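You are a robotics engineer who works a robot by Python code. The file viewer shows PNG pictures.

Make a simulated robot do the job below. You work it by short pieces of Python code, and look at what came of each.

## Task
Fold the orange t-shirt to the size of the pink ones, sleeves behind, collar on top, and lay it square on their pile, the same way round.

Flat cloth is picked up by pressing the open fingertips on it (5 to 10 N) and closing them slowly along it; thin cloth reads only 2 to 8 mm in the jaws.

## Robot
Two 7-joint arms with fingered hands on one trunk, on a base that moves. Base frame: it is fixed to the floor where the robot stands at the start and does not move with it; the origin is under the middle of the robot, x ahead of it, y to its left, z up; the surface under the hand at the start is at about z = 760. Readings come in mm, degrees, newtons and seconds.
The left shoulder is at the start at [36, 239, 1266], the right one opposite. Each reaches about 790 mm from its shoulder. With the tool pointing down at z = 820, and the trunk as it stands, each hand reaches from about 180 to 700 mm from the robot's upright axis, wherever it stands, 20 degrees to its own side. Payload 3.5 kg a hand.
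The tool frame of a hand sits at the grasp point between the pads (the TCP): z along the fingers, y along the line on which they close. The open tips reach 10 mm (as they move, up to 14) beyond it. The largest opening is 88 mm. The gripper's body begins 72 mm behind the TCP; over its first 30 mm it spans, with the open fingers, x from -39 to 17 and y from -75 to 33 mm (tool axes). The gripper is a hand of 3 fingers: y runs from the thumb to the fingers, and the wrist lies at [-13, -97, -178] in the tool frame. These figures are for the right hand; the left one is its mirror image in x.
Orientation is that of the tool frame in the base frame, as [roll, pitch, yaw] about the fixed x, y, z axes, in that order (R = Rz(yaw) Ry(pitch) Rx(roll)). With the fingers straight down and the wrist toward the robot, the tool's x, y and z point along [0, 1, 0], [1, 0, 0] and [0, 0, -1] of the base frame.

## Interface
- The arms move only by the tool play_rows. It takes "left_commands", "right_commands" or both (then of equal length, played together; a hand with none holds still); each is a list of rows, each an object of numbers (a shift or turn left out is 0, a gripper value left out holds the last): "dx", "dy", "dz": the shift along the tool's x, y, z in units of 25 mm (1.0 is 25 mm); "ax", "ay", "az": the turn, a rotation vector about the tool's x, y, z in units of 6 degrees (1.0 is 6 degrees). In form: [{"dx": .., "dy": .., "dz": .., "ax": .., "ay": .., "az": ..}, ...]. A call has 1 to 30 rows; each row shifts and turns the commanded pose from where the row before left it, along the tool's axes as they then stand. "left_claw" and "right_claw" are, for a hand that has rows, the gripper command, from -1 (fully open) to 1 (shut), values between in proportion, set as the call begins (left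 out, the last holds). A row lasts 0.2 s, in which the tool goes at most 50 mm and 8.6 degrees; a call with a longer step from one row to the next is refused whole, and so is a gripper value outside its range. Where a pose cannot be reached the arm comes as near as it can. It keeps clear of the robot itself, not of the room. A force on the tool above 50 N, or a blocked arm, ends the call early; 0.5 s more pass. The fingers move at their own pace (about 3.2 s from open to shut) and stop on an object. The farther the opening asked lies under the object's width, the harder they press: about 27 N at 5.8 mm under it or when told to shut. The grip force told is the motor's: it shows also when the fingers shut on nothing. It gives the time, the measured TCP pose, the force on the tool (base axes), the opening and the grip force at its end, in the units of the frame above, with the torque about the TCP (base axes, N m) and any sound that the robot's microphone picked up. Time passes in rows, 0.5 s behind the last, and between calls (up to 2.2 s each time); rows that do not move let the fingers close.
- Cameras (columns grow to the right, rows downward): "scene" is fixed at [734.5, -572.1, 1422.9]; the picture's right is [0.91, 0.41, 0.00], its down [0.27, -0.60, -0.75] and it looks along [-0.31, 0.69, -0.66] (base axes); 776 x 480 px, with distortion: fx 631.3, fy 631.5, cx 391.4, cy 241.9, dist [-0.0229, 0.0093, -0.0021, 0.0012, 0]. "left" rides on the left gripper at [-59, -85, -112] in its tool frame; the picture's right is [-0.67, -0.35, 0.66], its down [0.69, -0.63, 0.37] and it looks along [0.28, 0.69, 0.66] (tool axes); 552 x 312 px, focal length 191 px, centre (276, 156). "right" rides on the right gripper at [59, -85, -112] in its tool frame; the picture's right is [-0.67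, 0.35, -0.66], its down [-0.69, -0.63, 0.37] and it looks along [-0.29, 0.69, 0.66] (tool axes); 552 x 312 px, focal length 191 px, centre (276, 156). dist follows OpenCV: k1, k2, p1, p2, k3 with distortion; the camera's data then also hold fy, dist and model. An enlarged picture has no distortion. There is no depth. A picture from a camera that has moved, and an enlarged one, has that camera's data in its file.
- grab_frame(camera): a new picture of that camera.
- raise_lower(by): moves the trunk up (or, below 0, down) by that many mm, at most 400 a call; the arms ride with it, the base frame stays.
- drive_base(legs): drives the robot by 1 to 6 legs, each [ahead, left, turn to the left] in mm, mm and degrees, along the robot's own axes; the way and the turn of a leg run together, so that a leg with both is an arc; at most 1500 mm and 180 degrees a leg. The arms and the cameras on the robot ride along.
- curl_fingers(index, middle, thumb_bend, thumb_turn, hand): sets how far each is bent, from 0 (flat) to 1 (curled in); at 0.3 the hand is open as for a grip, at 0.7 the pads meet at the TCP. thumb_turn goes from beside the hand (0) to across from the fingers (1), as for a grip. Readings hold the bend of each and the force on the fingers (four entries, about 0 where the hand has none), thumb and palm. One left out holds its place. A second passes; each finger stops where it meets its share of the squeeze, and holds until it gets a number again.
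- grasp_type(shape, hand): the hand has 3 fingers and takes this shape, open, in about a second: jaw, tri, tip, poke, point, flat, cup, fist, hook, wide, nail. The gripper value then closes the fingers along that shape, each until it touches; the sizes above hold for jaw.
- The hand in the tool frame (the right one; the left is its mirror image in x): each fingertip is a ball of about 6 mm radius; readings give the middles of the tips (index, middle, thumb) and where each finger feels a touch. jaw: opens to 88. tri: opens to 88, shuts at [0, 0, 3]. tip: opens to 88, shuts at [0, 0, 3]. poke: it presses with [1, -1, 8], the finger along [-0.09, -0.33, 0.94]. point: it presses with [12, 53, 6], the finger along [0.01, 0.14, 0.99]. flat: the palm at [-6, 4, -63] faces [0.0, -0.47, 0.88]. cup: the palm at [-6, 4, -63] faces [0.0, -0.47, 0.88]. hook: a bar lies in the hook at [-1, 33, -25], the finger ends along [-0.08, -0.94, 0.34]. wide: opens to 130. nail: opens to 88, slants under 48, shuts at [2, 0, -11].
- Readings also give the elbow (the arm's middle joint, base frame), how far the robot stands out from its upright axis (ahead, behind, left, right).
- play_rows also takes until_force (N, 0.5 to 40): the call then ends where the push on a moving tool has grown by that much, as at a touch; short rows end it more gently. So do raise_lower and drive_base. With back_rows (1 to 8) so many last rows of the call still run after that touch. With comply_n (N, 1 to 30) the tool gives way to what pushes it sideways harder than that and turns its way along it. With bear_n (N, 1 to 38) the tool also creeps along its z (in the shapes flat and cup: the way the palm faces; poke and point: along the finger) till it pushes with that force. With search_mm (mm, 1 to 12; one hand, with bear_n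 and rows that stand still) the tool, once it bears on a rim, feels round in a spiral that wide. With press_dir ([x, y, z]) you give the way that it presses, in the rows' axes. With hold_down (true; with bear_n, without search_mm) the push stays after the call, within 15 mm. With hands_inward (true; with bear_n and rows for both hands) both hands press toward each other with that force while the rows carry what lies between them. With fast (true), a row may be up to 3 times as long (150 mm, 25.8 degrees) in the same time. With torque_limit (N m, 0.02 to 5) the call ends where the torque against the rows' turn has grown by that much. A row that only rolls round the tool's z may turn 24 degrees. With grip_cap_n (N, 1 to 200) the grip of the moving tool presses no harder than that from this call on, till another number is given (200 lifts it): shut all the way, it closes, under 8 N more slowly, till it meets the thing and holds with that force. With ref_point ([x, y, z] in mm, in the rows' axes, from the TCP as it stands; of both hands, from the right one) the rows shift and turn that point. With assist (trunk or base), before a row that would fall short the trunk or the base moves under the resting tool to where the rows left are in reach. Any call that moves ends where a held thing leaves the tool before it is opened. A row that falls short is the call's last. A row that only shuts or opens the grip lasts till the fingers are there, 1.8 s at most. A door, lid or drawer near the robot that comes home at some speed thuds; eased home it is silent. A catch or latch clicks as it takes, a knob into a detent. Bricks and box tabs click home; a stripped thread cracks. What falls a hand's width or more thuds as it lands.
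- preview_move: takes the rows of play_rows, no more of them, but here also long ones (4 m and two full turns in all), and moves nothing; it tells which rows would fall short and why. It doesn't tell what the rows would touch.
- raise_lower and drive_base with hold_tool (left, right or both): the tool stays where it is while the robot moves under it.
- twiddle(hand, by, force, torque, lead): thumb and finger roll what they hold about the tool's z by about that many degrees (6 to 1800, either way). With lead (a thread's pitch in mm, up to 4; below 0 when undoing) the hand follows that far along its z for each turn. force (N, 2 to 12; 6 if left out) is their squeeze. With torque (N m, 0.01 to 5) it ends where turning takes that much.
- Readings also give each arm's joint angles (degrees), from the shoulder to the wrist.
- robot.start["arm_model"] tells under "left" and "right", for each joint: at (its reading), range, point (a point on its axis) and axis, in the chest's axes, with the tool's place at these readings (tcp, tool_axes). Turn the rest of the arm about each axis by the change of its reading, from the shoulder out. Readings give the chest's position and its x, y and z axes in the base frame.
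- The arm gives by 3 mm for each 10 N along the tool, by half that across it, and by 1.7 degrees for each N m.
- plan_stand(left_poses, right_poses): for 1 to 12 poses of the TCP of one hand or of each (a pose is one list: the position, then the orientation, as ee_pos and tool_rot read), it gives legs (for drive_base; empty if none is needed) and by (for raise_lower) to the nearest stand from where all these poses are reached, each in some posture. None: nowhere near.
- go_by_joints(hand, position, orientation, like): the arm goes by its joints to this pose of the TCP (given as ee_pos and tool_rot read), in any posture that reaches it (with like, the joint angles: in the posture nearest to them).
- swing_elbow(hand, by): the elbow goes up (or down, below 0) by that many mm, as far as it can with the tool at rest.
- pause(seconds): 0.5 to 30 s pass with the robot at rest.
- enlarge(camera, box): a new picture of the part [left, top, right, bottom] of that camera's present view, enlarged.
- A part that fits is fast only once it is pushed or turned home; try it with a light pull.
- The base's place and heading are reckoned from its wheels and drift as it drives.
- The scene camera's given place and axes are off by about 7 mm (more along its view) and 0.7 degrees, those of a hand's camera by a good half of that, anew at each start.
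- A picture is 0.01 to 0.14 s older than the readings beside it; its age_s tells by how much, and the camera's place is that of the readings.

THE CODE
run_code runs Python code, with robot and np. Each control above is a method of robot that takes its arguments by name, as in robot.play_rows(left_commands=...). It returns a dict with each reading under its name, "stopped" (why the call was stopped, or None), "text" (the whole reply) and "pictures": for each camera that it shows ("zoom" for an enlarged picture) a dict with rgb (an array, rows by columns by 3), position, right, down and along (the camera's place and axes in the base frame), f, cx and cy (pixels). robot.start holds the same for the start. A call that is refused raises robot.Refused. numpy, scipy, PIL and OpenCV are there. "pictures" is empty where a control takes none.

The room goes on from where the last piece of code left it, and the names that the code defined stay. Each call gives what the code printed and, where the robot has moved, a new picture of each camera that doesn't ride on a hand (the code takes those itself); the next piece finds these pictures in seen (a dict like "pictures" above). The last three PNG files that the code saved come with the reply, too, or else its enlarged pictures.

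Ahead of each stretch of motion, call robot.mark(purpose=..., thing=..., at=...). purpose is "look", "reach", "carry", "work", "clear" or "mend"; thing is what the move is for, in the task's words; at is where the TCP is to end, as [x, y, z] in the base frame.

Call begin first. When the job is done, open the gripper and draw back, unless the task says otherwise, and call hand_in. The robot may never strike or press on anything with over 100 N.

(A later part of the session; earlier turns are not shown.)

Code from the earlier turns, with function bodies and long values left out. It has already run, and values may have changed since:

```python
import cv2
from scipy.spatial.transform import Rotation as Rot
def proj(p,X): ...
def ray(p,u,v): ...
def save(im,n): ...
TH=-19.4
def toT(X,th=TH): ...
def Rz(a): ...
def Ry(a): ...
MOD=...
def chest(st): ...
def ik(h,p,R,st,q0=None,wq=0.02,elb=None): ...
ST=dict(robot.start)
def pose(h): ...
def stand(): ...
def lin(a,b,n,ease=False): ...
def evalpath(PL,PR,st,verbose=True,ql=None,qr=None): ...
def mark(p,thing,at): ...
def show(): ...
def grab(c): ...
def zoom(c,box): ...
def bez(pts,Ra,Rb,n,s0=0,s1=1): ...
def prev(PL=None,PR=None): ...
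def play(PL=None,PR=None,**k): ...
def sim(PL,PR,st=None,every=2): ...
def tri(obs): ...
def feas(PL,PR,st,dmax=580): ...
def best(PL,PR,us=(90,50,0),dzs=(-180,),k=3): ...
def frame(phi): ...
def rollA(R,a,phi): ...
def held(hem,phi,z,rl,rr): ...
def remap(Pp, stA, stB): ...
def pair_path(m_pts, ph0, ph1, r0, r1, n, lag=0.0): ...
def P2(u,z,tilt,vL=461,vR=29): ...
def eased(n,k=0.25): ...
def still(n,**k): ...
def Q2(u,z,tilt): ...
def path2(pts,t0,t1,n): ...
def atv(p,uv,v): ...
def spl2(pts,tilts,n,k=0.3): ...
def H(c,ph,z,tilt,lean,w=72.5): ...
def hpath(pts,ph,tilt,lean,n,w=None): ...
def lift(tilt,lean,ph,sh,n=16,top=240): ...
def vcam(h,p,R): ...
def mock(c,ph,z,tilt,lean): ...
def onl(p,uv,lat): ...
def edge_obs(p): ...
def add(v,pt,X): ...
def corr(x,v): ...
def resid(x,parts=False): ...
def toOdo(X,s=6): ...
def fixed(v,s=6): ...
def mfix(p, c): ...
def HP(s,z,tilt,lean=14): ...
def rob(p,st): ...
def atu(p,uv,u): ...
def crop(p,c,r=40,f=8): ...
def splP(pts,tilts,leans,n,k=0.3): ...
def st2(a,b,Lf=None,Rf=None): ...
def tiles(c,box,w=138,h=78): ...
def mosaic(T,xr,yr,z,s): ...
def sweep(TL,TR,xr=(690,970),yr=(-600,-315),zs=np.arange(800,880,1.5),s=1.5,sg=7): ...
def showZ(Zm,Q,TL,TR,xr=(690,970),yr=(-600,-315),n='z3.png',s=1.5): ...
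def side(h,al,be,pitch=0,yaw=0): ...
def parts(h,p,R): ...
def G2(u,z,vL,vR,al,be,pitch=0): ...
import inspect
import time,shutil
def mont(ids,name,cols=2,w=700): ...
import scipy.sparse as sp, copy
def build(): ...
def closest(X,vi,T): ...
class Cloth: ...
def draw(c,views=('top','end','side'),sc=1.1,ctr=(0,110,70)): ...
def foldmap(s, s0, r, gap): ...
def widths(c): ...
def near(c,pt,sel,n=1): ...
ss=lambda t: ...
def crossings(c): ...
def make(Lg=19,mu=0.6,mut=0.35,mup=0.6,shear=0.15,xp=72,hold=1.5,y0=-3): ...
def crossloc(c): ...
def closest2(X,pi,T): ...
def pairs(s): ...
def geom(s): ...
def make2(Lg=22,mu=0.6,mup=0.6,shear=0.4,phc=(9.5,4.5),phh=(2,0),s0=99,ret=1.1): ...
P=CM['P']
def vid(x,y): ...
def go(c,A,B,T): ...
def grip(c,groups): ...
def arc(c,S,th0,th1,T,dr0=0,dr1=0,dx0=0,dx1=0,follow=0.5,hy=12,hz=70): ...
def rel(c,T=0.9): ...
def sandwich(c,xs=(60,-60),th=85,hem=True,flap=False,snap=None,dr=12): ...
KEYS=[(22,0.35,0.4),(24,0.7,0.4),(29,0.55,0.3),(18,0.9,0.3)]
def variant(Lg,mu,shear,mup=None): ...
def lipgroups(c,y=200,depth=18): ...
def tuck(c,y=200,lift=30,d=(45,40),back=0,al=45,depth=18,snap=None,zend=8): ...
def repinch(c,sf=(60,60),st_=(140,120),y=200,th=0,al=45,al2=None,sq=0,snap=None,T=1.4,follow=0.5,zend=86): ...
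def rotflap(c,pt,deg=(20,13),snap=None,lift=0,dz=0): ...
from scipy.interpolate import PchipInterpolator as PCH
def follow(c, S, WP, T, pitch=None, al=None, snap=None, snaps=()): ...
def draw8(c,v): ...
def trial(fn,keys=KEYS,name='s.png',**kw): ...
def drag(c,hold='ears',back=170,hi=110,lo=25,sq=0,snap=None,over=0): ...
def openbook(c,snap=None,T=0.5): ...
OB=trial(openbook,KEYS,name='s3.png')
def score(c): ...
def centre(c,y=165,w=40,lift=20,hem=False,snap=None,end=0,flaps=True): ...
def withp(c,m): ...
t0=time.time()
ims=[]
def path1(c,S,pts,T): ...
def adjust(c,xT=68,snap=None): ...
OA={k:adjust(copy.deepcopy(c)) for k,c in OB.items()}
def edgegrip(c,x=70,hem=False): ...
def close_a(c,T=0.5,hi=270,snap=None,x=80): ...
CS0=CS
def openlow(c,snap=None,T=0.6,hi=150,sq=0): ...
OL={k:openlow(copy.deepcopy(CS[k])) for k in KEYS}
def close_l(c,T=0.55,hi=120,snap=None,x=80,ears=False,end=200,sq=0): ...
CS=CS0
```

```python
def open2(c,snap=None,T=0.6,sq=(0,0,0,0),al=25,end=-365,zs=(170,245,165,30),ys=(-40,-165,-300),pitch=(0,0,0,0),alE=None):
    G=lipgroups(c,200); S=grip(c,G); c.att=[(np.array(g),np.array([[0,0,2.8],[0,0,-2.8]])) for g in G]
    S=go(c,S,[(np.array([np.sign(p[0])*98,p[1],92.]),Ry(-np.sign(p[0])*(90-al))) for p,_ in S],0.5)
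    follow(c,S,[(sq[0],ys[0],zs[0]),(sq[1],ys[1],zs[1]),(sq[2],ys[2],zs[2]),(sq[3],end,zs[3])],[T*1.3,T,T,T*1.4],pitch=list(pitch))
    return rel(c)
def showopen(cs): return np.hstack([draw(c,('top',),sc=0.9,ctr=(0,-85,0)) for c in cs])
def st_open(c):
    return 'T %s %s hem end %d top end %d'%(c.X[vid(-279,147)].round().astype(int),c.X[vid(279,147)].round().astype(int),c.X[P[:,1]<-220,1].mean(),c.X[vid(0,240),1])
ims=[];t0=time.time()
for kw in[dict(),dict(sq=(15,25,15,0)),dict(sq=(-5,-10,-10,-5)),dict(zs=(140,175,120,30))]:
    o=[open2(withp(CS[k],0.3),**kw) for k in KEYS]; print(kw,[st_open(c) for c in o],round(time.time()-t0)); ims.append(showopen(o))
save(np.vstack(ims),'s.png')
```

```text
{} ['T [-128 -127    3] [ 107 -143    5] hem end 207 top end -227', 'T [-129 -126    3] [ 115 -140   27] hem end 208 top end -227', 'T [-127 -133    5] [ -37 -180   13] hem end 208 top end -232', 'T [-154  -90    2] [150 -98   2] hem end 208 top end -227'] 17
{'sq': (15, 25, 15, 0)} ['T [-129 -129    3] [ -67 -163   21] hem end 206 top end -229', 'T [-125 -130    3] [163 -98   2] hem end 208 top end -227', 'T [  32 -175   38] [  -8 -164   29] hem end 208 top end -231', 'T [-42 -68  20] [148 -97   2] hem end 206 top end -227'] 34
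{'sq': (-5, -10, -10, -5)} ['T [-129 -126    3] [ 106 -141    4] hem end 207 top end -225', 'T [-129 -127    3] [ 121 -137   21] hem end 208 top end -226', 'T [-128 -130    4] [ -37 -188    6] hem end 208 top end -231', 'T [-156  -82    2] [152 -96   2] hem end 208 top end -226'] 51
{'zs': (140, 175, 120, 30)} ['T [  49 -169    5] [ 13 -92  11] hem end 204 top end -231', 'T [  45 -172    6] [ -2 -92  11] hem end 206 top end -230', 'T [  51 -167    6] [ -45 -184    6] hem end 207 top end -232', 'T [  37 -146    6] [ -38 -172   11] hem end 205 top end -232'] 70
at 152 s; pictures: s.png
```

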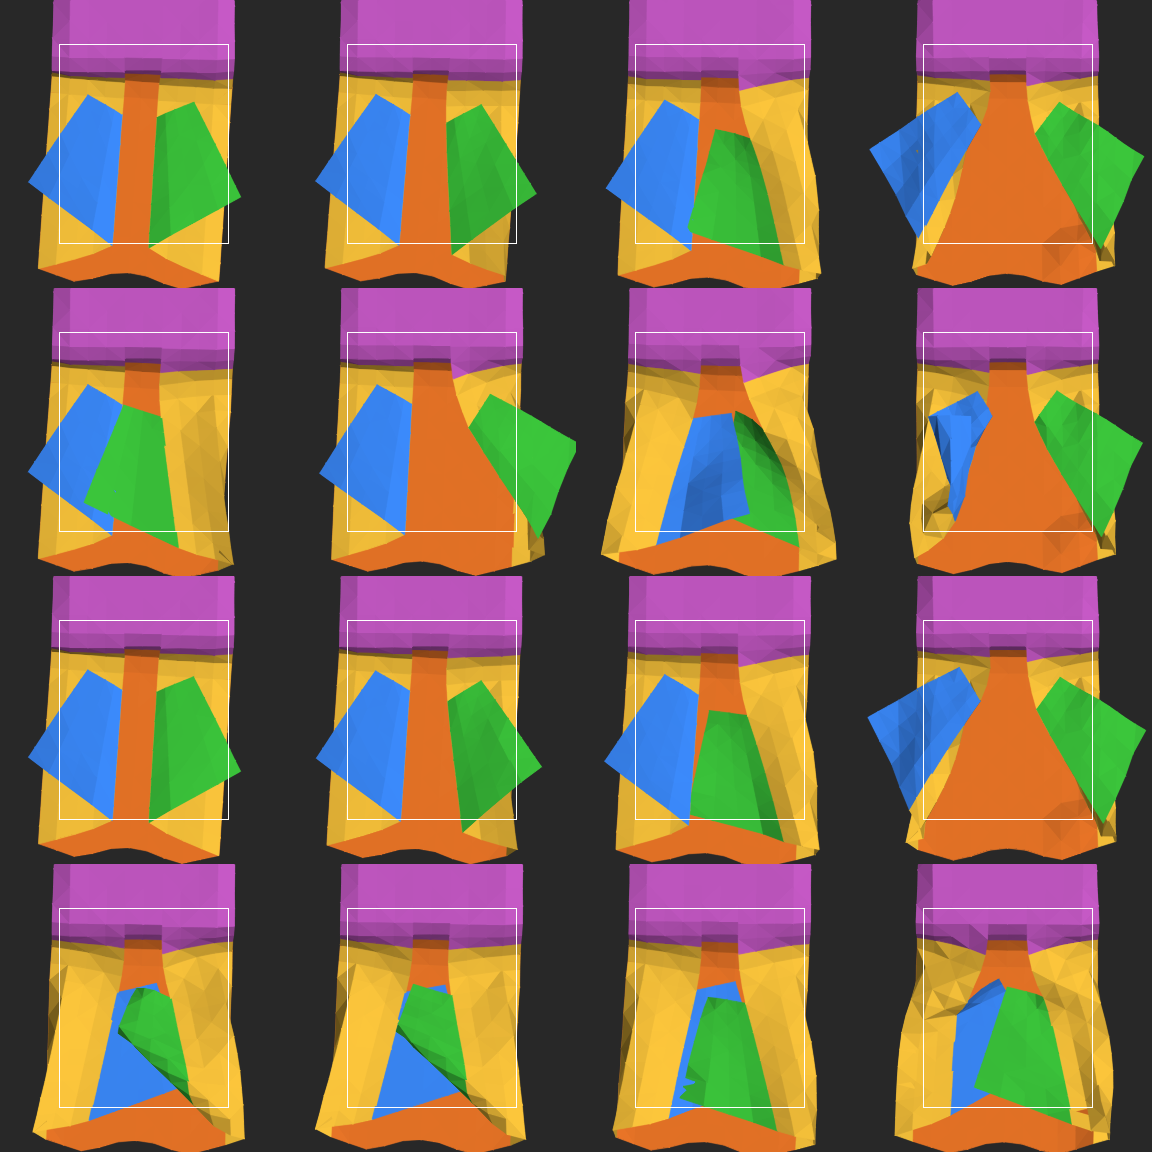

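```python
print({h:(MOD[h]['rg'].tolist()) for h in MOD})
st0=stand(); ql0,qr0=ST['left_joint angles'],ST['right_joint angles']
q,e,a,t=ik('left',*pose('left'),st0,ql0); print(np.round(t),np.linalg.norm(t[1]-t[3]),np.linalg.norm(t[3]-t[5]))
for dz in(-142,-200,-250,-290):
  st=(st0[0],-440,0,dz)
  for al,be,yaw in((30,50,0),(30,60,0),(40,55,0),(35,50,15),(35,50,-15),(35,45,30),(45,45,20)):
    o=[]
    for h,v,q0 in(('left',-350,ql0),('right',-560,qr0)):
        p=np.array([895,v,846.]);R=side(h,al,be,0,yaw); q,e,a,t=ik(h,p,R,st,q0); o.append('%s e%.0f a%.0f elb %s wr %s cam z%d'%(np.round(q).astype(int),e,a,np.round(t[3]).astype(int),np.round(t[5]).astype(int),parts(h,p,R)['camback'][2]))
    print(dz,al,be,yaw,o[0],'| R',o[1].split('wr')[0])
```

```text
{'left': [[-66.0, 170.0], [-23.0, 147.0], [-147.0, 147.0], [2.0, 144.0], [-164.0, 164.0], [-164.0, 164.0], [-172.0, 172.0]], 'right': [[-66.0, 170.0], [-23.0, 147.0], [-147.0, 147.0], [2.0, 144.0], [-164.0, 164.0], [-164.0, 164.0], [-172.0, 172.0]]}
[[ 163. -251. 1119.]
 [ 179. -186. 1126.]
 [ 249. -166. 1071.]
 [ 428. -136.  961.]
 [ 497. -183. 1009.]
 [ 589. -291. 1141.]
 [ 628. -297. 1103.]] 302.4576548787256 287.31742756332045
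-142 30 50 0 [  67   13  -22   11  143  -49 -135] e25 a5 elb [ 465 -210 1021] wr [ 733 -216  918] cam z821 | R [ 71  19 -89  11  12  50  10] e25 a5 elb [ 465 -685 1022] 
-142 30 60 0 [ 68  14 -71  11   6  45  -3] e19 a3 elb [ 460 -214 1010] wr [ 724 -224  896] cam z799 | R [ 67  17 -63  11  -5  48  -1] e18 a3 elb [ 460 -681 1010] 
-142 40 55 0 [ 66  14 -55  11  -9  49   4] e27 a5 elb [ 459 -210 1006] wr [ 721 -216  889] cam z793 | R [ 67  17 -69  11   5  52   3] e27 a5 elb [ 459 -685 1006] 
-142 35 50 15 [ 68  13 -66  11  10  35   5] e8 a1 elb [ 460 -222 1010] wr [ 723 -241  897] cam z812 | R [ 68  16 -69  11  10  39   6] e7 a1 elb [ 460 -674 1010] 
-142 35 50 -15 [ 71  18 -79  11  -5  60  11] e49 a11 elb [ 465 -199 1022] wr [ 734 -194  920] cam z812 | R [ 69  20 -72  11 -14  63  11] e49 a11 elb [ 465 -695 1023] 
-142 35 45 30 [ 62  13 -40  27   2  11   4] e0 a0 elb [ 450 -207  989] wr [ 716 -273  901] cam z822 | R [ 61  18 -46  30   8  12   3] e0 a0 elb [ 449 -700  988] 
-142 45 45 20 [ 66  12 -57  11  10  38   4] e12 a2 elb [ 456 -222 1002] wr [ 716 -240  881] cam z803 | R [ 66  15 -58  11   9  41   5] e11 a2 elb [ 457 -674 1002] 
-200 30 50 0 [  71   14  -11   11  130  -53 -126] e12 a2 elb [ 474 -207  989] wr [ 750 -210  909] cam z821 | R [  71   18  -28   11  148  -55 -127] e12 a2 elb [ 474 -688  989] 
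-200 30 60 0 [ 73  17 -71  12   1  47   4] e4 a1 elb [ 470 -210  977] wr [ 742 -218  886] cam z799 | R [ 72  19 -70  12  -2  50   4] e4 a1 elb [ 470 -686  977] 
-200 40 55 0 [ 71  16 -59  11  -8  51  10] e12 a3 elb [ 468 -206  972] wr [ 739 -210  877] cam z793 | R [ 71  19 -64  11  -5  54  10] e12 a3 elb [ 468 -689  972] 
-200 35 50 15 [ 67  23 -59  33   0  22  18] e0 a0 elb [ 463 -168  965] wr [ 732 -238  892] cam z812 | R [ 67  27 -63  34   4  24  16] e0 a0 elb [ 462 -732  969] 
-200 35 50 -15 [ 76  20 -88  11   2  63  14] e37 a9 elb [ 474 -196  989] wr [ 749 -189  908] cam z812 | R [ 74  22 -73  11 -16  66  16] e37 a9 elb [ 473 -698  989] 
-200 35 45 30 [ 62  22 -47  45  -3  -3  26] e0 a0 elb [ 454 -163  944] wr [ 716 -273  901] cam z822 | R [ 62  26 -49  47   8  -1  17] e0 a0 elb [ 451 -739  946] 
-200 45 45 20 [ 65  20 -51  29   3  27  13] e0 a0 elb [ 459 -178  952] wr [ 729 -236  873] cam z803 | R [ 65  24 -55  30   7  29  13] e0 a0 elb [ 458 -722  955] 
-250 30 50 0 [  76   15   -7   11  123  -56 -118] e4 a1 elb [ 480 -205  963] wr [ 761 -206  906] cam z821 | R [ 80  23 -86  12  -2  55  23] e4 a1 elb [ 480 -692  965] 
-250 30 60 0 [  66    6   26   31   89  -56 -119] e0 a0 elb [ 461 -219  904] wr [ 747 -216  884] cam z799 | R [ 73  29 -69  31  -3  38  13] e0 a0 elb [ 470 -736  949] 
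-250 40 55 0 [ 76  19 -71  12   0  52  14] e2 a1 elb [ 476 -203  945] wr [ 753 -205  871] cam z793 | R [ 75  21 -68  12  -4  56  15] e3 a1 elb [ 475 -693  945] 
-250 35 50 15 [ 60   6  11  44  81 -41 -96] e0 a0 elb [ 446 -217  874] wr [ 732 -238  892] cam z812 | R [ 59   9  11  44  85 -44 -96] e0 a0 elb [ 446 -680  873] 
-250 35 50 -15 [ 80  22 -89  11   0  66  18] e29 a7 elb [ 479 -195  962] wr [ 760 -185  901] cam z812 | R [ 78  24 -76  11 -14  68  19] e30 a7 elb [ 479 -700  962] 
-250 35 45 30 [ 68  29 -56  53   6 -10  32] e0 a0 elb [ 463 -139  927] wr [ 716 -273  901] cam z822 | R [ 66  32 -54  55  16  -8  21] e0 a0 elb [ 457 -760  926] 
-250 45 45 20 [ 66  27 -51  43   2  16  23] e0 a0 elb [ 460 -146  916] wr [ 729 -236  873] cam z803 | R [ 66  31 -56  43   8  19  21] e0 a0 elb [ 458 -754  922] 
-290 30 50 0 [  76   12   22   19   90  -63 -106] e0 a0 elb [ 480 -206  923] wr [ 767 -204  905] cam z821 | R [ 82  27 -82  18  -8  52  29] e0 a0 elb [ 482 -708  948] 
-290 30 60 0 [  66    7   20   38   87  -56 -108] e0 a0 elb [ 461 -216  863] wr [ 747 -216  884] cam z799 | R [ 76  34 -70  39  -3  33  19] e0 a0 elb [ 471 -756  930] 
-290 40 55 0 [ 76  27 -65  27  -5  43  22] e0 a0 elb [ 476 -164  920] wr [ 756 -204  870] cam z793 | R [ 76  29 -69  26  -2  47  20] e0 a0 elb [ 475 -730  924] 
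-290 35 50 15 [ 61   9   5  49  78 -41 -83] e0 a0 elb [ 451 -205  843] wr [ 732 -238  892] cam z812 | R [ 60  12   5  49  82 -44 -85] e0 a0 elb [ 450 -692  841] 
-290 35 50 -15 [ 83  23 -87  11  -4  67  22] e25 a6 elb [ 483 -194  941] wr [ 767 -183  897] cam z812 | R [ 81  25 -75  11 -18  70  23] e26 a7 elb [ 482 -701  941] 
-290 35 45 30 [ 72  32 -59  57  16 -14  30] e0 a0 elb [ 468 -128  914] wr [ 716 -273  901] cam z822 | R [ 70  36 -57  59  25 -12  18] e0 a0 elb [ 461 -771  911] 
-290 45 45 20 [ 69  31 -55  49   4  11  30] e0 a0 elb [ 463 -130  897] wr [ 729 -236  873] cam z803 | R [ 69  35 -58  50  10  14  26] e0 a0 elb [ 460 -769  904]
at 152 s; pictures: none, as the robot has not moved
```

```python
def nat(h,tilt,yaw=0,lean=0):
    sg=1 if h=='left' else -1
    R0=np.array([[0,1,0],[1,0,0],[0,0,-1.]]).T
    return Rz(-sg*yaw)@Rot.from_euler('x',-sg*lean,degrees=True).as_matrix()@Ry(-tilt)@R0
print(nat('left',40,0,15).round(2))
for dz in(-142,-200,-240):
  st=(st0[0],st0[1],0,dz)
  for tilt,yaw,lean in((30,0,15),(40,0,15),(30,0,30),(38,0,30),(35,10,20),(45,0,25)):
    Lp=(np.array([918,-453+78,862.]),nat('left',tilt,yaw,lean));Rp=(np.array([918,-453-78,862.]),nat('right',tilt,yaw,lean))
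    print(dz,tilt,yaw,lean,'cam',parts('left',*Lp)['cam'].round(),end=' '); evalpath([Lp],[Rp],st,True,[66,10,10,40,80,-60,-90+170],[66,10,10,40,80,-60,80])
```

```text
[[ 0.   0.8  0.6]
 [ 1.   0.2 -0.2]
 [-0.3  0.6 -0.7]]
-142 30 0 15 cam [ 788. -418.  930.] L [ 77   4 -57  11  11 -17  86] 15.1 elb [ 464 -261 1045] | R [ 74   8 -44  11  19 -13  63] 4.0 elb [ 469 -614 1044] gap 25
-142 40 0 15 cam [ 781. -424.  907.] L [ 74   2 -59  11 -30 -21 129] 12.8 elb [ 458 -265 1030] | R [ 71   8 -52  15 -38 -16 127] 0.7 elb [ 463 -618 1024] gap 11
-142 30 0 30 cam [ 788. -399.  939.] L [ 74   4 -37  11   5  -9  81] 14.0 elb [ 464 -251 1039] | R [ 72  10 -43  11  56  -6  34] 4.8 elb [ 469 -627 1037] gap 64
-142 38 0 30 cam [ 782. -408.  923.] L [ 73   4 -61  12 -37 -15 149] 12.2 elb [ 459 -256 1028] | R [70  4 10 11 23  2  9] 1.7 elb [ 464 -620 1027] gap 45
-142 35 10 20 cam [ 779. -392.  923.] L [ 73   5 -41  11  28  -2  46] 14.9 elb [ 465 -246 1037] | R [ 70   7  -4  11  82 -10 -41] 6.7 elb [ 468 -631 1034] gap 78
-142 45 0 25 cam [ 779. -420.  904.] L [ 72   2 -60  11 -47 -24 157] 13.9 elb [ 454 -263 1020] | R [68  0 26 11 11 12 -5] 2.2 elb [ 459 -613 1017] gap 18
-200 30 0 15 cam [ 788. -418.  930.] L [ 81   4 -44  11  21 -22  67] 1.6 elb [ 471 -263 1017] | R [ 70  13 -27  32  20 -31  55] 0.0 elb [ 469 -650  976] gap 25
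-200 40 0 15 cam [ 781. -424.  907.] L [ 73   6 -38  25 -17 -26  97] 0.1 elb [ 465 -241  978] | R [ 64  10 -21  38 -10 -26  72] 0.0 elb [ 456 -649  943] gap 11
-200 30 0 30 cam [ 788. -399.  939.] L [ 76   6 -26  17  21 -18  60] 0.1 elb [ 471 -241  997] | R [ 67  13 -20  32  30 -25  49] 0.0 elb [ 465 -658  964] gap 64
-200 38 0 30 cam [ 782. -408.  923.] L [ 69   4 -17  26 -18 -19  87] 0.1 elb [ 461 -238  964] | R [ 62   8  -9  37   2 -21  60] 0.0 elb [ 452 -646  936] gap 45
-200 35 10 20 cam [ 779. -392.  923.] L [ 76   7 -31  15  42 -11  28] 0.2 elb [ 472 -238  999] | R [ 68  15 -27  31  46 -18  24] 0.0 elb [ 467 -665  969] gap 78
-200 45 0 25 cam [ 779. -420.  904.] L [ 71   7 -43  26 -33 -26 126] 0.1 elb [ 463 -235  967] | R [ 60   3   2  38 -30 -16  71] 0.1 elb [ 443 -625  922] gap 18
-240 30 0 15 cam [ 788. -418.  930.] L [ 78   8 -32  26  19 -34  63] 0.0 elb [ 475 -238  971] | R [ 71  15 -26  38  24 -39  55] 0.0 elb [ 472 -659  944] gap 25
-240 40 0 15 cam [ 781. -424.  907.] L [ 72   8 -31  35  -7 -33  83] 0.0 elb [ 467 -227  937] | R [ 65  13 -22  45   0 -33  68] 0.0 elb [ 460 -660  911] gap 11
-240 30 0 30 cam [ 788. -399.  939.] L [ 74   9 -23  30  22 -30  62] 0.0 elb [ 472 -222  950] | R [ 68  15 -19  39  31 -33  52] 0.0 elb [ 467 -666  930] gap 64
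-240 38 0 30 cam [ 782. -408.  923.] L [ 69   6 -18  36  -4 -28  78] 0.0 elb [ 462 -225  923] | R [ 63  11 -13  44   9 -29  63] 0.0 elb [ 456 -659  903] gap 45
-240 35 10 20 cam [ 779. -392.  923.] L [ 73  10 -26  30  32 -24  40] 0.0 elb [ 473 -216  950] | R [ 68  17 -23  38  42 -27  31] 0.0 elb [ 468 -674  933] gap 78
-240 45 0 25 cam [ 779. -420.  904.] L [ 68   7 -27  37 -23 -30 101] 0.0 elb [ 461 -224  919] | R [ 61   8 -10  46 -15 -26  74] 0.0 elb [ 449 -647  888] gap 18
at 152 s; pictures: none, as the robot has not moved
```

```python
def SP(u,z,vL,vR,al,be,yaw): return (np.array([u,vL,z],float),side('left',al,be,0,yaw)),(np.array([u,vR,z],float),side('right',al,be,0,yaw))
hv=SP(885,846+42+80,-345,-565,35,45,20)
PL=bez([pose('left')[0],[790,-325,995],hv[0][0]],pose('left')[1],hv[0][1],14); PR=bez([pose('right')[0],[790,-585,995],hv[1][0]],pose('right')[1],hv[1][1],14)
pv=prev(PL,PR); print(sim(PL,PR,every=1))
```

```text
{'left_commands': (np.float64(16.4), np.float64(6.8)), 'right_commands': (np.float64(15.8), np.float64(6.6))}
every row is in reach
L [  52   20  -20   99   56 -112   77] 0.0 elb [ 428 -132  963] | R [  49   30  -16  100   64 -104   66] 0.0 elb [ 416 -770  970] gap 133
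L [  53   21  -21   98   54 -106   72] 0.0 elb [ 429 -126  965] | R [ 49  31 -16  99  61 -99  61] 0.0 elb [ 415 -772  970] gap 137
L [  53   23  -22   97   51 -100   66] 0.0 elb [ 429 -120  968] | R [ 49  31 -17  98  59 -94  55] 0.0 elb [ 414 -774  970] gap 143
L [ 53  24 -24  96  48 -92  60] 0.0 elb [ 429 -113  971] | R [ 49  32 -18  97  56 -87  48] 0.0 elb [ 413 -776  970] gap 151
L [ 53  26 -26  94  45 -84  52] 0.0 elb [ 429 -107  974] | R [ 49  32 -19  95  53 -79  40] 0.0 elb [ 413 -778  971] gap 160
L [ 54  27 -28  91  43 -74  45] 0.0 elb [ 430 -101  978] | R [ 49  33 -20  92  51 -71  32] 0.0 elb [ 412 -780  972] gap 172
L [ 54  28 -30  88  41 -65  37] 0.0 elb [431 -97 983] | R [ 49  33 -21  89  50 -62  23] 0.0 elb [ 413 -781  974] gap 185
L [ 55  30 -32  84  39 -54  28] 0.0 elb [433 -94 988] | R [ 50  34 -23  85  50 -53  13] 0.0 elb [ 415 -782  978] gap 187
L [ 57  31 -35  80  39 -44  20] 0.0 elb [436 -92 996] | R [ 51  34 -26  80  52 -44   2] 0.0 elb [ 419 -782  984] gap 182
L [ 59  32 -39  74  40 -34  11] 0.0 elb [ 441  -92 1006] | R [ 53  35 -29  75  57 -35 -10] 0.0 elb [ 424 -781  992] gap 178
L [ 62  33 -45  69  43 -24   3] 0.0 elb [ 448  -92 1021] | R [ 56  35 -33  69  65 -27 -24] 0.0 elb [ 430 -779 1003] gap 174
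L [ 67  34 -54  63  47 -13  -2] 0.0 elb [ 456  -95 1041] | R [ 57  34 -34  64  79 -23 -45] 0.0 elb [ 436 -770 1006] gap 171
L [ 72  35 -65  57  49  -2  -3] 0.0 elb [ 465 -101 1063] | R [ 57  30 -28  58  92 -25 -64] 0.0 elb [ 440 -753 1000] gap 169
L [ 76  34 -73  53  48   5  -1] 0.0 elb [ 470 -110 1076] | R [ 58  27 -24  53  98 -28 -77] 0.0 elb [ 443 -738  997] gap 167
[  0.  132.6  52.6]
at 152 s; pictures: scene
```

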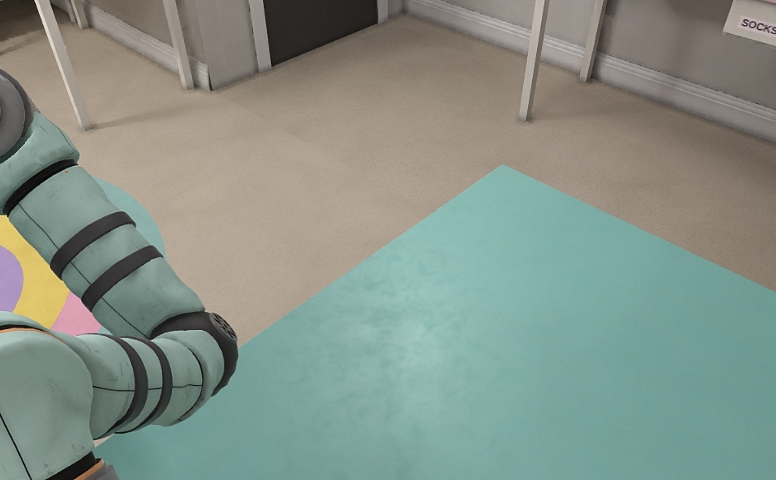

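```python
def splO(keys,n,k=0.3):
    # keys rows: u,z,vL,vR,al,be,yaw
    K=np.array(keys,float); s=np.r_[0,np.cumsum(np.hypot(*np.diff(K[:,:2],axis=0).T))]; s/=s[-1]
    from scipy.interpolate import CubicSpline
    c=CubicSpline(s,K[:,:2],bc_type='natural'); d=PCH(s,K[:,2:]); o=[SP(*c(t),*d(t)) for t in eased(n,k)]
    return [a for a,_ in o],[b for _,b in o]
hv=SP(885,846+42+83,-345,-565,32,42,20)
PL=bez([pose('left')[0],[790,-325,995],hv[0][0]],pose('left')[1],hv[0][1],13); PR=bez([pose('right')[0],[790,-585,995],hv[1][0]],pose('right')[1],hv[1][1],13)
ql,qr=ST['left_joint angles'],ST['right_joint angles']
for a,b in zip(PL,PR): ql=ik('left',*a,st0,ql)[0]; qr=ik('right',*b,st0,qr)[0]
st1=(st0[0],st0[1],st0[2],-225)
SW=[(892,846,-357,-556,32,42,20),(860,930,-356,-554,25,45,20),(725,1005,-354,-552,8,50,15),(595,935,-354,-552,-8,50,10),(535,797,-354,-552,-18,48,5)]
A,B=splO(SW,16); g=SP(*SW[0]); print(evalpath([g[0]]+A,[g[1]]+B,st1,True,ql,qr))
print([ (k,v.round()) for k,v in parts('left',*A[-1]).items()])
```

```text
L [ 64  17 -29  39 102 -24 -85] 0.0 elb [ 460 -168  928] | R [ 60  20 -15  42  99 -36 -86] 0.0 elb [ 451 -704  913] gap 145
L [ 64  22 -35  48  87 -24 -64] 0.0 elb [ 460 -147  933] | R [ 59  23 -19  50  90 -35 -72] 0.0 elb [ 448 -721  914] gap 141
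L [ 64  24 -34  56  72 -29 -46] 0.0 elb [ 459 -135  937] | R [ 59  26 -21  58  80 -38 -58] 0.0 elb [ 447 -735  918] gap 136
L [ 64  26 -33  64  63 -37 -33] 0.0 elb [ 458 -124  940] | R [ 59  29 -22  66  72 -43 -45] 0.0 elb [ 445 -747  923] gap 131
L [ 64  29 -32  73  59 -46 -24] 0.0 elb [ 457 -112  945] | R [ 59  31 -22  75  67 -51 -35] 0.0 elb [ 443 -760  928] gap 125
L [ 64  32 -32  83  59 -56 -17] 0.0 elb [455 -97 952] | R [ 59  35 -23  85  66 -59 -26] 0.0 elb [ 439 -775  934] gap 119
L [ 65  35 -33  92  61 -66 -11] 0.0 elb [452 -81 960] | R [ 58  38 -23  94  68 -68 -20] 0.0 elb [ 434 -792  942] gap 114
L [ 65  39 -34 101  65 -74  -5] 0.0 elb [448 -66 969] | R [ 58  42 -24 104  71 -75 -14] 0.0 elb [ 428 -810  951] gap 110
L [ 65  42 -35 110  69 -82   0] 0.0 elb [444 -53 976] | R [ 57  46 -26 112  74 -82  -8] 0.0 elb [ 420 -827  957] gap 105
L [ 65  44 -37 118  71 -88   6] 0.0 elb [440 -43 979] | R [ 56  49 -27 120  77 -87  -3] 0.0 elb [ 410 -841  961] gap 101
L [ 64  45 -40 125  73 -93  10] 0.0 elb [435 -37 977] | R [ 54  52 -30 128  77 -91   1] 0.0 elb [ 401 -851  959] gap 97
L [ 62  46 -44 130  72 -97  13] 0.0 elb [430 -33 968] | R [ 52  53 -32 133  76 -94   3] 0.0 elb [ 391 -858  950] gap 94
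L [ 59  45 -47 134  69 -99  15] 0.0 elb [425 -32 954] | R [ 48  53 -35 137  72 -95   4] 0.0 elb [ 381 -861  936] gap 92
L [  56   45  -51  136   65 -100   15] 0.0 elb [418 -32 937] | R [ 45  52 -38 140  68 -96   4] 0.0 elb [ 371 -863  920] gap 90
L [  53   44  -54  136   61 -100   14] 0.0 elb [409 -32 920] | R [ 41  51 -41 140  63 -95   2] 0.0 elb [ 359 -863  904] gap 89
L [ 50  43 -57 136  57 -99  13] 0.0 elb [401 -32 905] | R [ 37  51 -44 140  58 -94   0] 0.0 elb [ 347 -863  889] gap 88
L [ 48  42 -60 135  52 -97  11] 0.0 elb [392 -31 893] | R [ 34  50 -47 139  54 -92  -2] 0.0 elb [ 336 -862  877] gap 88
[ 0.  87.9 39.1]
[('cam', array([ 407., -294.,  853.])), ('camback', array([ 384., -279.,  865.])), ('wrist', array([ 407., -313.,  949.])), ('thumbroot', array([ 483., -315.,  857.]))]
at 152 s; pictures: none, as the robot has not moved
```

```python
pv=prev(PL,PR); assert 'every row' in pv['text']
mark('mend','orange t-shirt',[885,-345,888])
play(PL,PR,left_claw=-0.2,right_claw=-0.2); show()
```

```text
{'left_commands': (np.float64(17.6), np.float64(7.3)), 'right_commands': (np.float64(17.0), np.float64(7.1))}
every row is in reach
left joints allow a turn about the tool's z of: [0.0, -60.0]
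right joints allow a turn about the tool's z of: [60.0, -300.0]
stops so far: 1
t 155.1 stopped None stand [ 144.9 -423.3    0.1 -141.7]
left [ 886.2 -343.   971. ] z [ 77. -13. -63.] y [ 29. -79.  53.] F [-0.7, 0.4, 0.7] w 50.3 g 0.1 q [ 68.  39. -46.  74.  60. -20. -20.] elb [ 487.6  -72.1 1020. ]
right [ 885.7 -565.2  970.1] z [ 76.  14. -63.] y [29. 80. 53.] F [-0.7, -0.2, -0.1] w 52.6 g 0.0 q [ 60.  38. -29.  73.  80. -30. -46.] elb [ 466.5 -788.8  988. ]
at 155 s; pictures: scene
```

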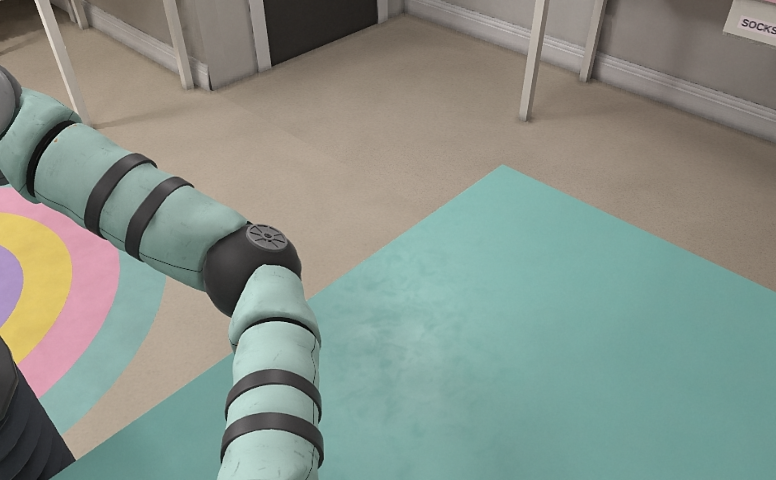

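```python
print(toT(ST['chest position']),ST['chest axes'],ST['stands out'],ST['trunk travel left (down, up)'],chest(stand()))
pl=grab('left'); pr=grab('right'); save(np.vstack([cv2.resize(p['rgb'],None,fx=1.8,fy=1.8,interpolation=cv2.INTER_CUBIC) for p in(pl,pr)]),'lr.png')
```

```text
[ 172.5 -424.6 1119.4] [[0.9279, -0.3277, -0.1779], [0.333, 0.9429, 0.0002], [0.1677, -0.0594, 0.9841]] [770.0, 260.0, 430.0, 440.0] [-198.0, 257.0] (array([ 126.5, -424.7, 1119.4]), array([[ 1., -0.,  0.],
       [ 0.,  1., -0.],
       [-0.,  0.,  1.]]))
at 155 s; pictures: lr.png
```

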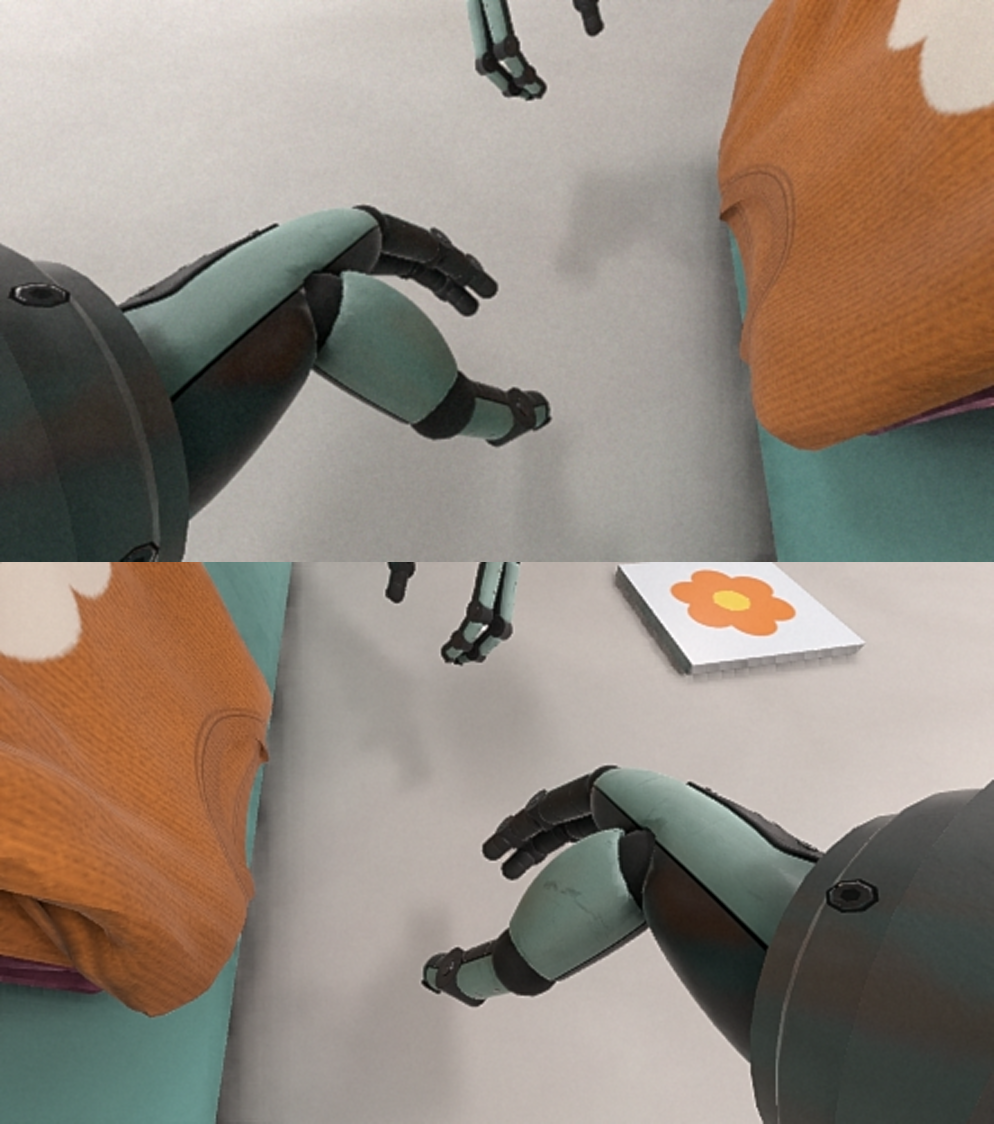

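```python
def setchest():
    global CHP,CHR,CHDZ
    s=stand(); Rb=Rz(s[2]); CHP=Rb.T@(np.array(toT(ST['chest position']))-[s[0],s[1],0]); CHR=Rb.T@Rz(-TH)@np.array(ST['chest axes']).T; CHDZ=s[3]
def chest(st):
    Rb=Rz(st[2]); return Rb@CHP+np.array([st[0],st[1],st[3]-CHDZ]),Rb@CHR
setchest(); print(CHP,CHR.round(2),TH)
sim([pose('left')],[pose('right')],every=1)
g=SP(892,846,-357,-556,32,42,20)
A0=lin(pose('left'),g[0],5);B0=lin(pose('right'),g[1],5); A,B=splO(SW,16)
print(sim(A0+A,B0+B,every=2)); pv=prev(A0+A,B0+B)
for tilt,yaw,lean in((30,0,20),(38,0,20),(35,10,20)):
    Lp=(np.array([918,-453+78,862.]),nat('left',tilt,yaw,lean));Rp=(np.array([918,-453-78,862.]),nat('right',tilt,yaw,lean)); evalpath([Lp],[Rp],stand(),True,[66,10,10,40,80,-60,80],[66,10,10,40,80,-60,80])
```

```text
[  27.6   -1.4 1119.4] [[ 1.   0.   0.2]
 [-0.   1.  -0. ]
 [-0.2  0.   1. ]] -19.4
L [ 69  39 -47  72  60 -19 -20] 0.0 elb [ 491  -73 1021] | R [ 60  38 -29  72  82 -30 -48] 0.0 elb [ 469 -786  988] gap 168
L [ 68  37 -52  67  60 -11 -25] 0.0 elb [ 490  -84 1007] | R [ 57  33 -28  67  87 -27 -61] 0.0 elb [ 463 -770  965] gap 159
L [ 69  34 -63  59  59   1 -25] 0.0 elb [ 495 -100 1005] | R [ 54  27 -22  59  96 -27 -80] 0.0 elb [ 457 -744  941] gap 150
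L [ 66  33 -55  62  54  -6 -25] 0.0 elb [ 487 -100  989] | R [ 54  28 -25  63  89 -25 -73] 0.0 elb [ 454 -750  941] gap 141
L [ 62  35 -43  78  44 -28 -12] 0.0 elb [478 -82 985] | R [ 51  28 -18  79  63 -40 -44] 0.0 elb [ 446 -758  935] gap 131
L [ 63  41 -41  96  46 -49  -2] 0.0 elb [ 473  -55 1001] | R [ 50  32 -17  98  57 -59 -27] 0.0 elb [ 439 -778  938] gap 119
L [ 64  47 -42 115  52 -67   7] 0.0 elb [ 468  -29 1023] | R [ 48  38 -18 116  61 -77 -14] 0.0 elb [ 428 -809  948] gap 110
L [ 64  51 -46 130  57 -83  15] 0.0 elb [ 462  -17 1030] | R [ 45  44 -22 132  65 -90  -4] 0.0 elb [ 410 -834  952] gap 101
L [ 60  49 -53 139  55 -95  21] 0.0 elb [ 453  -19 1007] | R [ 38  45 -28 142  61 -97  -1] 0.0 elb [ 380 -845  933] gap 94
L [ 54  46 -62 141  46 -98  20] 0.0 elb [435 -23 972] | R [   7  -21   -6  142   42 -118  -65] 3.1 elb [ 220 -552  833] gap 90
L [ 49  45 -70 137  36 -94  17] 0.0 elb [417 -25 947] | R [  -4  -13  -12  139   36 -102  -73] 0.0 elb [ 166 -588  825] gap 88
[ 3.1 88.4 58.9]
{'left_commands': (np.float64(40.0), np.float64(4.7)), 'right_commands': (np.float64(40.0), np.float64(4.7))}
every row is in reach
L [ 65   9 -23  48   4 -37  70] 0.0 elb [ 485 -206  960] | R [ 60  14 -18  54  12 -37  59] 0.0 elb [ 475 -677  947] gap 38
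L [ 62   7 -22  49 -18 -33  84] 0.0 elb [ 473 -211  945] | R [ 56  10 -12  56  -8 -30  64] 0.0 elb [ 459 -660  926] gap 23
L [ 62  10 -18  48  13 -25  47] 0.0 elb [ 479 -199  951] | R [ 59  17 -19  53  27 -25  38] 0.0 elb [ 473 -690  945] gap 78
at 155 s; pictures: scene
```

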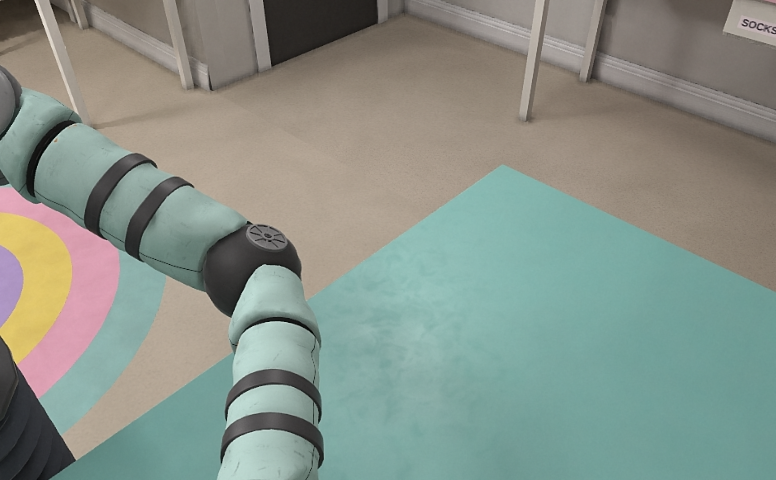

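```python
V1={'l':[zoom('left',(380,130,552,270))],'r':[zoom('right',(0,150,172,290))]}
h2=SP(892,882,-349,-564,32,42,20)
PL=lin(pose('left'),h2[0],5,True);PR=lin(pose('right'),h2[1],5,True); pv=prev(PL,PR); assert 'every row' in pv['text']
mark('mend','orange t-shirt',h2[0][0]); play(PL,PR); show()
pl=grab('left'); pr=grab('right'); save(np.vstack([cv2.resize(p['rgb'],None,fx=1.9,fy=1.9,interpolation=cv2.INTER_CUBIC) for p in(pl,pr)]),'lr.png')
save(np.hstack([V1['l'][0]['rgb'],V1['r'][0]['rgb']]),'v1.png')
```

```text
{'left_commands': (np.float64(22.2), np.float64(0.1)), 'right_commands': (np.float64(21.9), np.float64(0.1))}
every row is in reach
left joints allow a turn about the tool's z of: [0.0, 0.0]
right joints allow a turn about the tool's z of: [10.0, -90.0]
stops so far: 1
t 157.2 stopped None stand [ 144.9 -423.3    0.1 -141.7]
left [ 893.2 -348.6  881.9] z [ 76. -14. -63.] y [ 29. -80.  53.] F [-0.4, 0.8, 0.5] w 50.3 g 0.0 q [ 70.  36. -63.  61.  66.  -1. -29.] elb [ 493.3  -91.3 1014. ]
right [ 891.7 -564.   881.9] z [ 76.  14. -63.] y [30. 80. 53.] F [1.1, -2.1, 0.1] w 52.6 g 0.2 q [ 55.  30. -26.  62.  95. -25. -74.] elb [ 457.2 -759.3  951. ]
at 157 s; pictures: scene, lr.png, v1.png
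```

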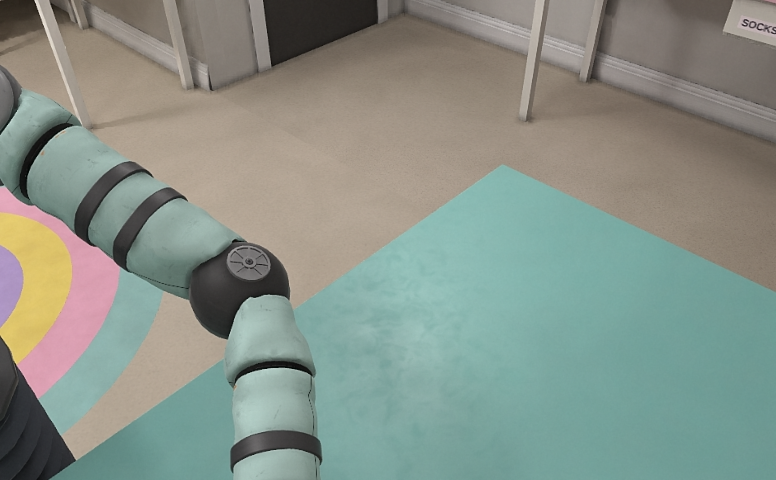

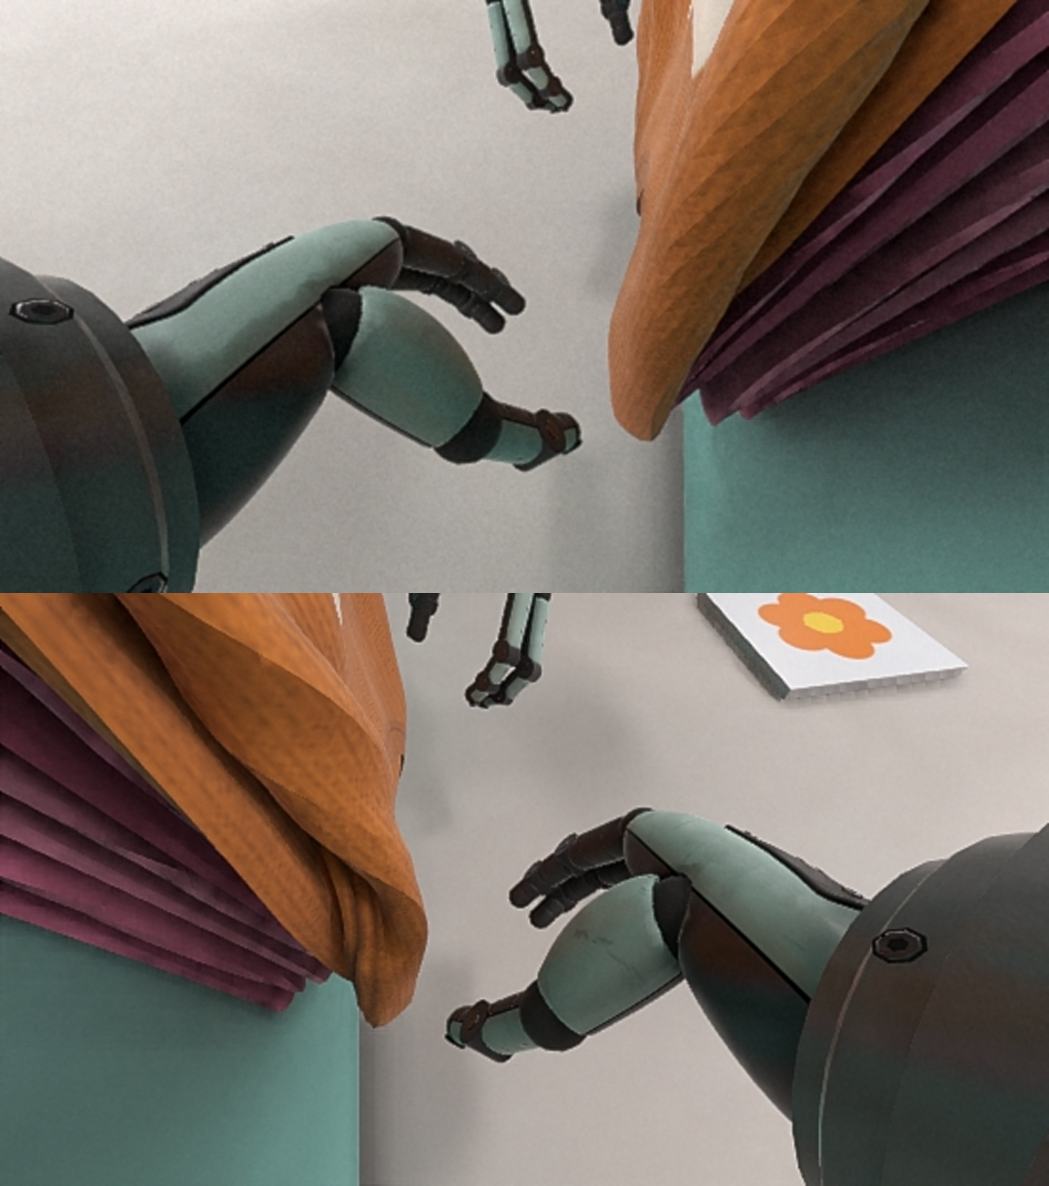

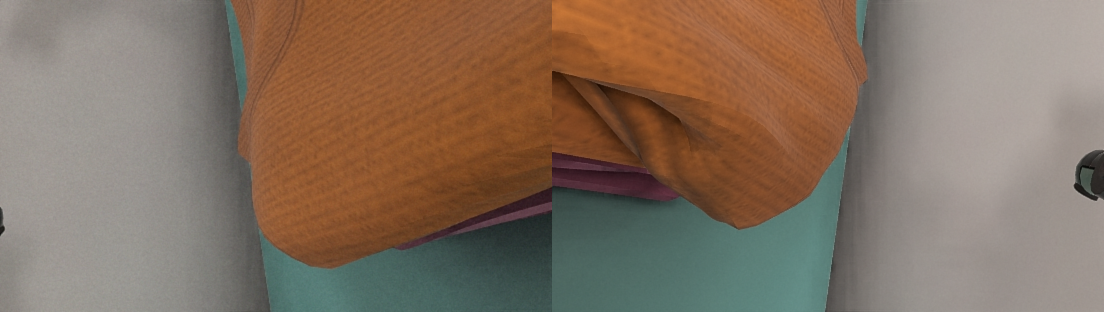

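```python
def cross(p,u,vr,zr,s=5,marks=()):
    vs=np.arange(vr[1],vr[0],-1/s); zs=np.arange(zr[1],zr[0],-1/s); Zg,Vg=np.meshgrid(zs,vs,indexing='ij')
    uv=np.nan_to_num(proj(p,np.stack([np.full_like(Zg,u),Vg,Zg],-1)),nan=-10).astype(np.float32)
    im=cv2.remap(p['rgb'],uv[...,0],uv[...,1],cv2.INTER_CUBIC); im=(255*(im/255.)**0.75).astype(np.uint8); ov=im.copy()
    for v in range(int(np.ceil(vr[0]/20)*20),vr[1],20): c=int((vr[1]-v)*s); cv2.line(ov,(c,0),(c,im.shape[0]),(255,255,255),1); cv2.putText(im,str(v),(c+2,12),0,0.4,(0,0,255),1)
    for z in range(int(np.ceil(zr[0]/20)*20),zr[1],20): r=int((zr[1]-z)*s); cv2.line(ov,(0,r),(im.shape[1],r),(255,255,255),1); cv2.putText(im,str(z),(2,r-2),0,0.4,(0,0,255),1)
    im=cv2.addWeighted(im,0.7,ov,0.3,0)
    for v,z in marks: cv2.circle(im,(int((vr[1]-v)*s),int((zr[1]-z)*s)),6*s,(0,255,0),1)
    return im
z1=zoom('left',(260,130,450,260)); z2=zoom('right',(90,110,290,250))
save(np.hstack([cross(mfix(z1,'l'),892,(-410,-290),(790,900)),cross(mfix(z2,'r'),892,(-620,-500),(790,900))]),'c.png')
print(z1['position'],z2['position'])
for h in('left','right'):
    p,R=pose(h); print(h,[(p+R@np.array(t)).round() for t in ST[h+'_fingertips']])
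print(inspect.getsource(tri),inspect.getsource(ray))
```

```text
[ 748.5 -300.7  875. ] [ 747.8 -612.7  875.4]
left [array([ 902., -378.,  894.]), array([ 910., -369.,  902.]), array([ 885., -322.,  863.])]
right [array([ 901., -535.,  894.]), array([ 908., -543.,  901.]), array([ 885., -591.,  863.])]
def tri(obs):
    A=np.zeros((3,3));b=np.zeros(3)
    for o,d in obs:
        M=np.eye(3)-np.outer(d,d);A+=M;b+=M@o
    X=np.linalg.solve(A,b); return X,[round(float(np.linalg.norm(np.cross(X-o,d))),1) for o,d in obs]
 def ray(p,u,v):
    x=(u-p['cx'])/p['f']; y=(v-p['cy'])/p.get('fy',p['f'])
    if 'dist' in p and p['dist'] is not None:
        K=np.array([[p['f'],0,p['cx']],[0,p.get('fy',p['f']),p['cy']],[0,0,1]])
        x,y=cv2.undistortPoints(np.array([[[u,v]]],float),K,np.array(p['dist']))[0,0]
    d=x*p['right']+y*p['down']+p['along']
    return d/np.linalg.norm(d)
at 157 s; pictures: c.png
```

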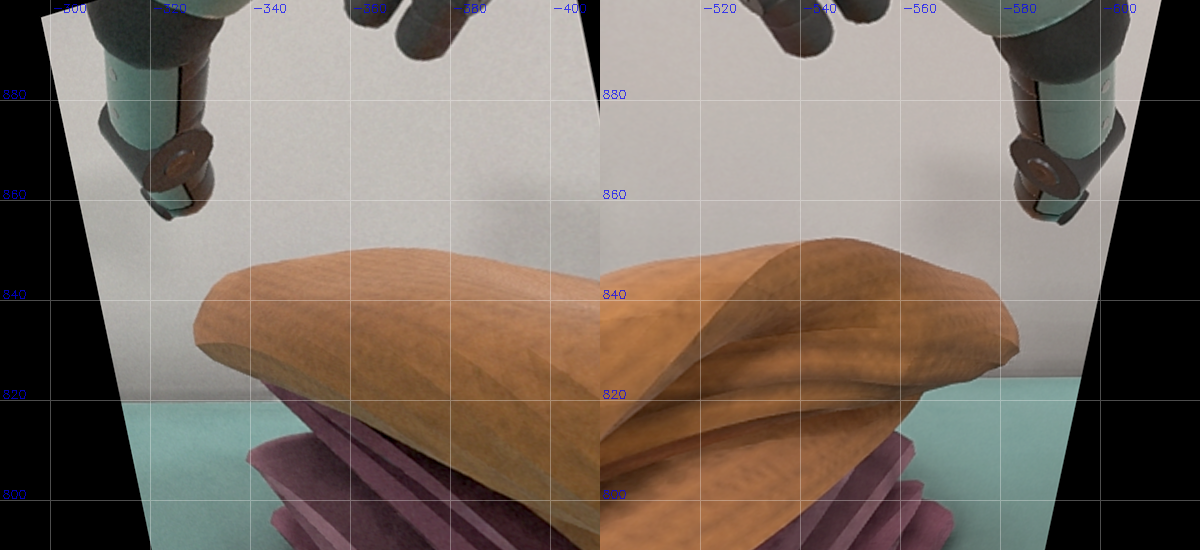

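```python
gL=(np.array([895,-351,839.]),side('left',32,42,0,20)); gR=(np.array([896,-563,836.]),side('right',32,42,0,20))
PL=bez([pose('left')[0],[894,-338,858],[895,-340,836],gL[0]],pose('left')[1],gL[1],5); PR=bez([pose('right')[0],[894,-577,858],[896,-575,833],gR[0]],pose('right')[1],gR[1],5)
pv=prev(PL,PR); assert 'every row' in pv['text']
mark('mend','orange t-shirt',gL[0]); play(PL,PR); show()
z1=zoom('left',(230,110,420,270)); z2=zoom('right',(130,110,320,270))
a=np.hstack([cross(mfix(z1,'l'),895,(-410,-290),(790,900)),cross(mfix(z2,'r'),895,(-620,-500),(790,900))]); save(a,'c.png')
```

```text
{'left_commands': (np.float64(14.9), np.float64(0.1)), 'right_commands': (np.float64(15.9), np.float64(0.1))}
every row is in reach
left joints allow a turn about the tool's z of: [60.0, 0.0]
right joints allow a turn about the tool's z of: [190.0, -60.0]
stops so far: 1
t 159.3 stopped None stand [ 144.9 -423.3    0.1 -141.7]
left [ 892.4 -352.5  839.8] z [ 76. -15. -63.] y [ 29. -79.  54.] F [-2.1, -0.3, -1.0] w 50.3 g 0.2 q [ 72.  33. -73.  54.  64.  10. -27.] elb [ 497.4 -109.  1011. ]
right [ 895.8 -563.   836.6] z [ 76.  15. -63.] y [29. 80. 53.] F [1.0, -3.5, -1.5] w 52.6 g 0.0 q [ 54.  22. -18.  52. 106. -30. -96.] elb [ 454.1 -726.4  933. ]
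at 159 s; pictures: scene, c.png
```

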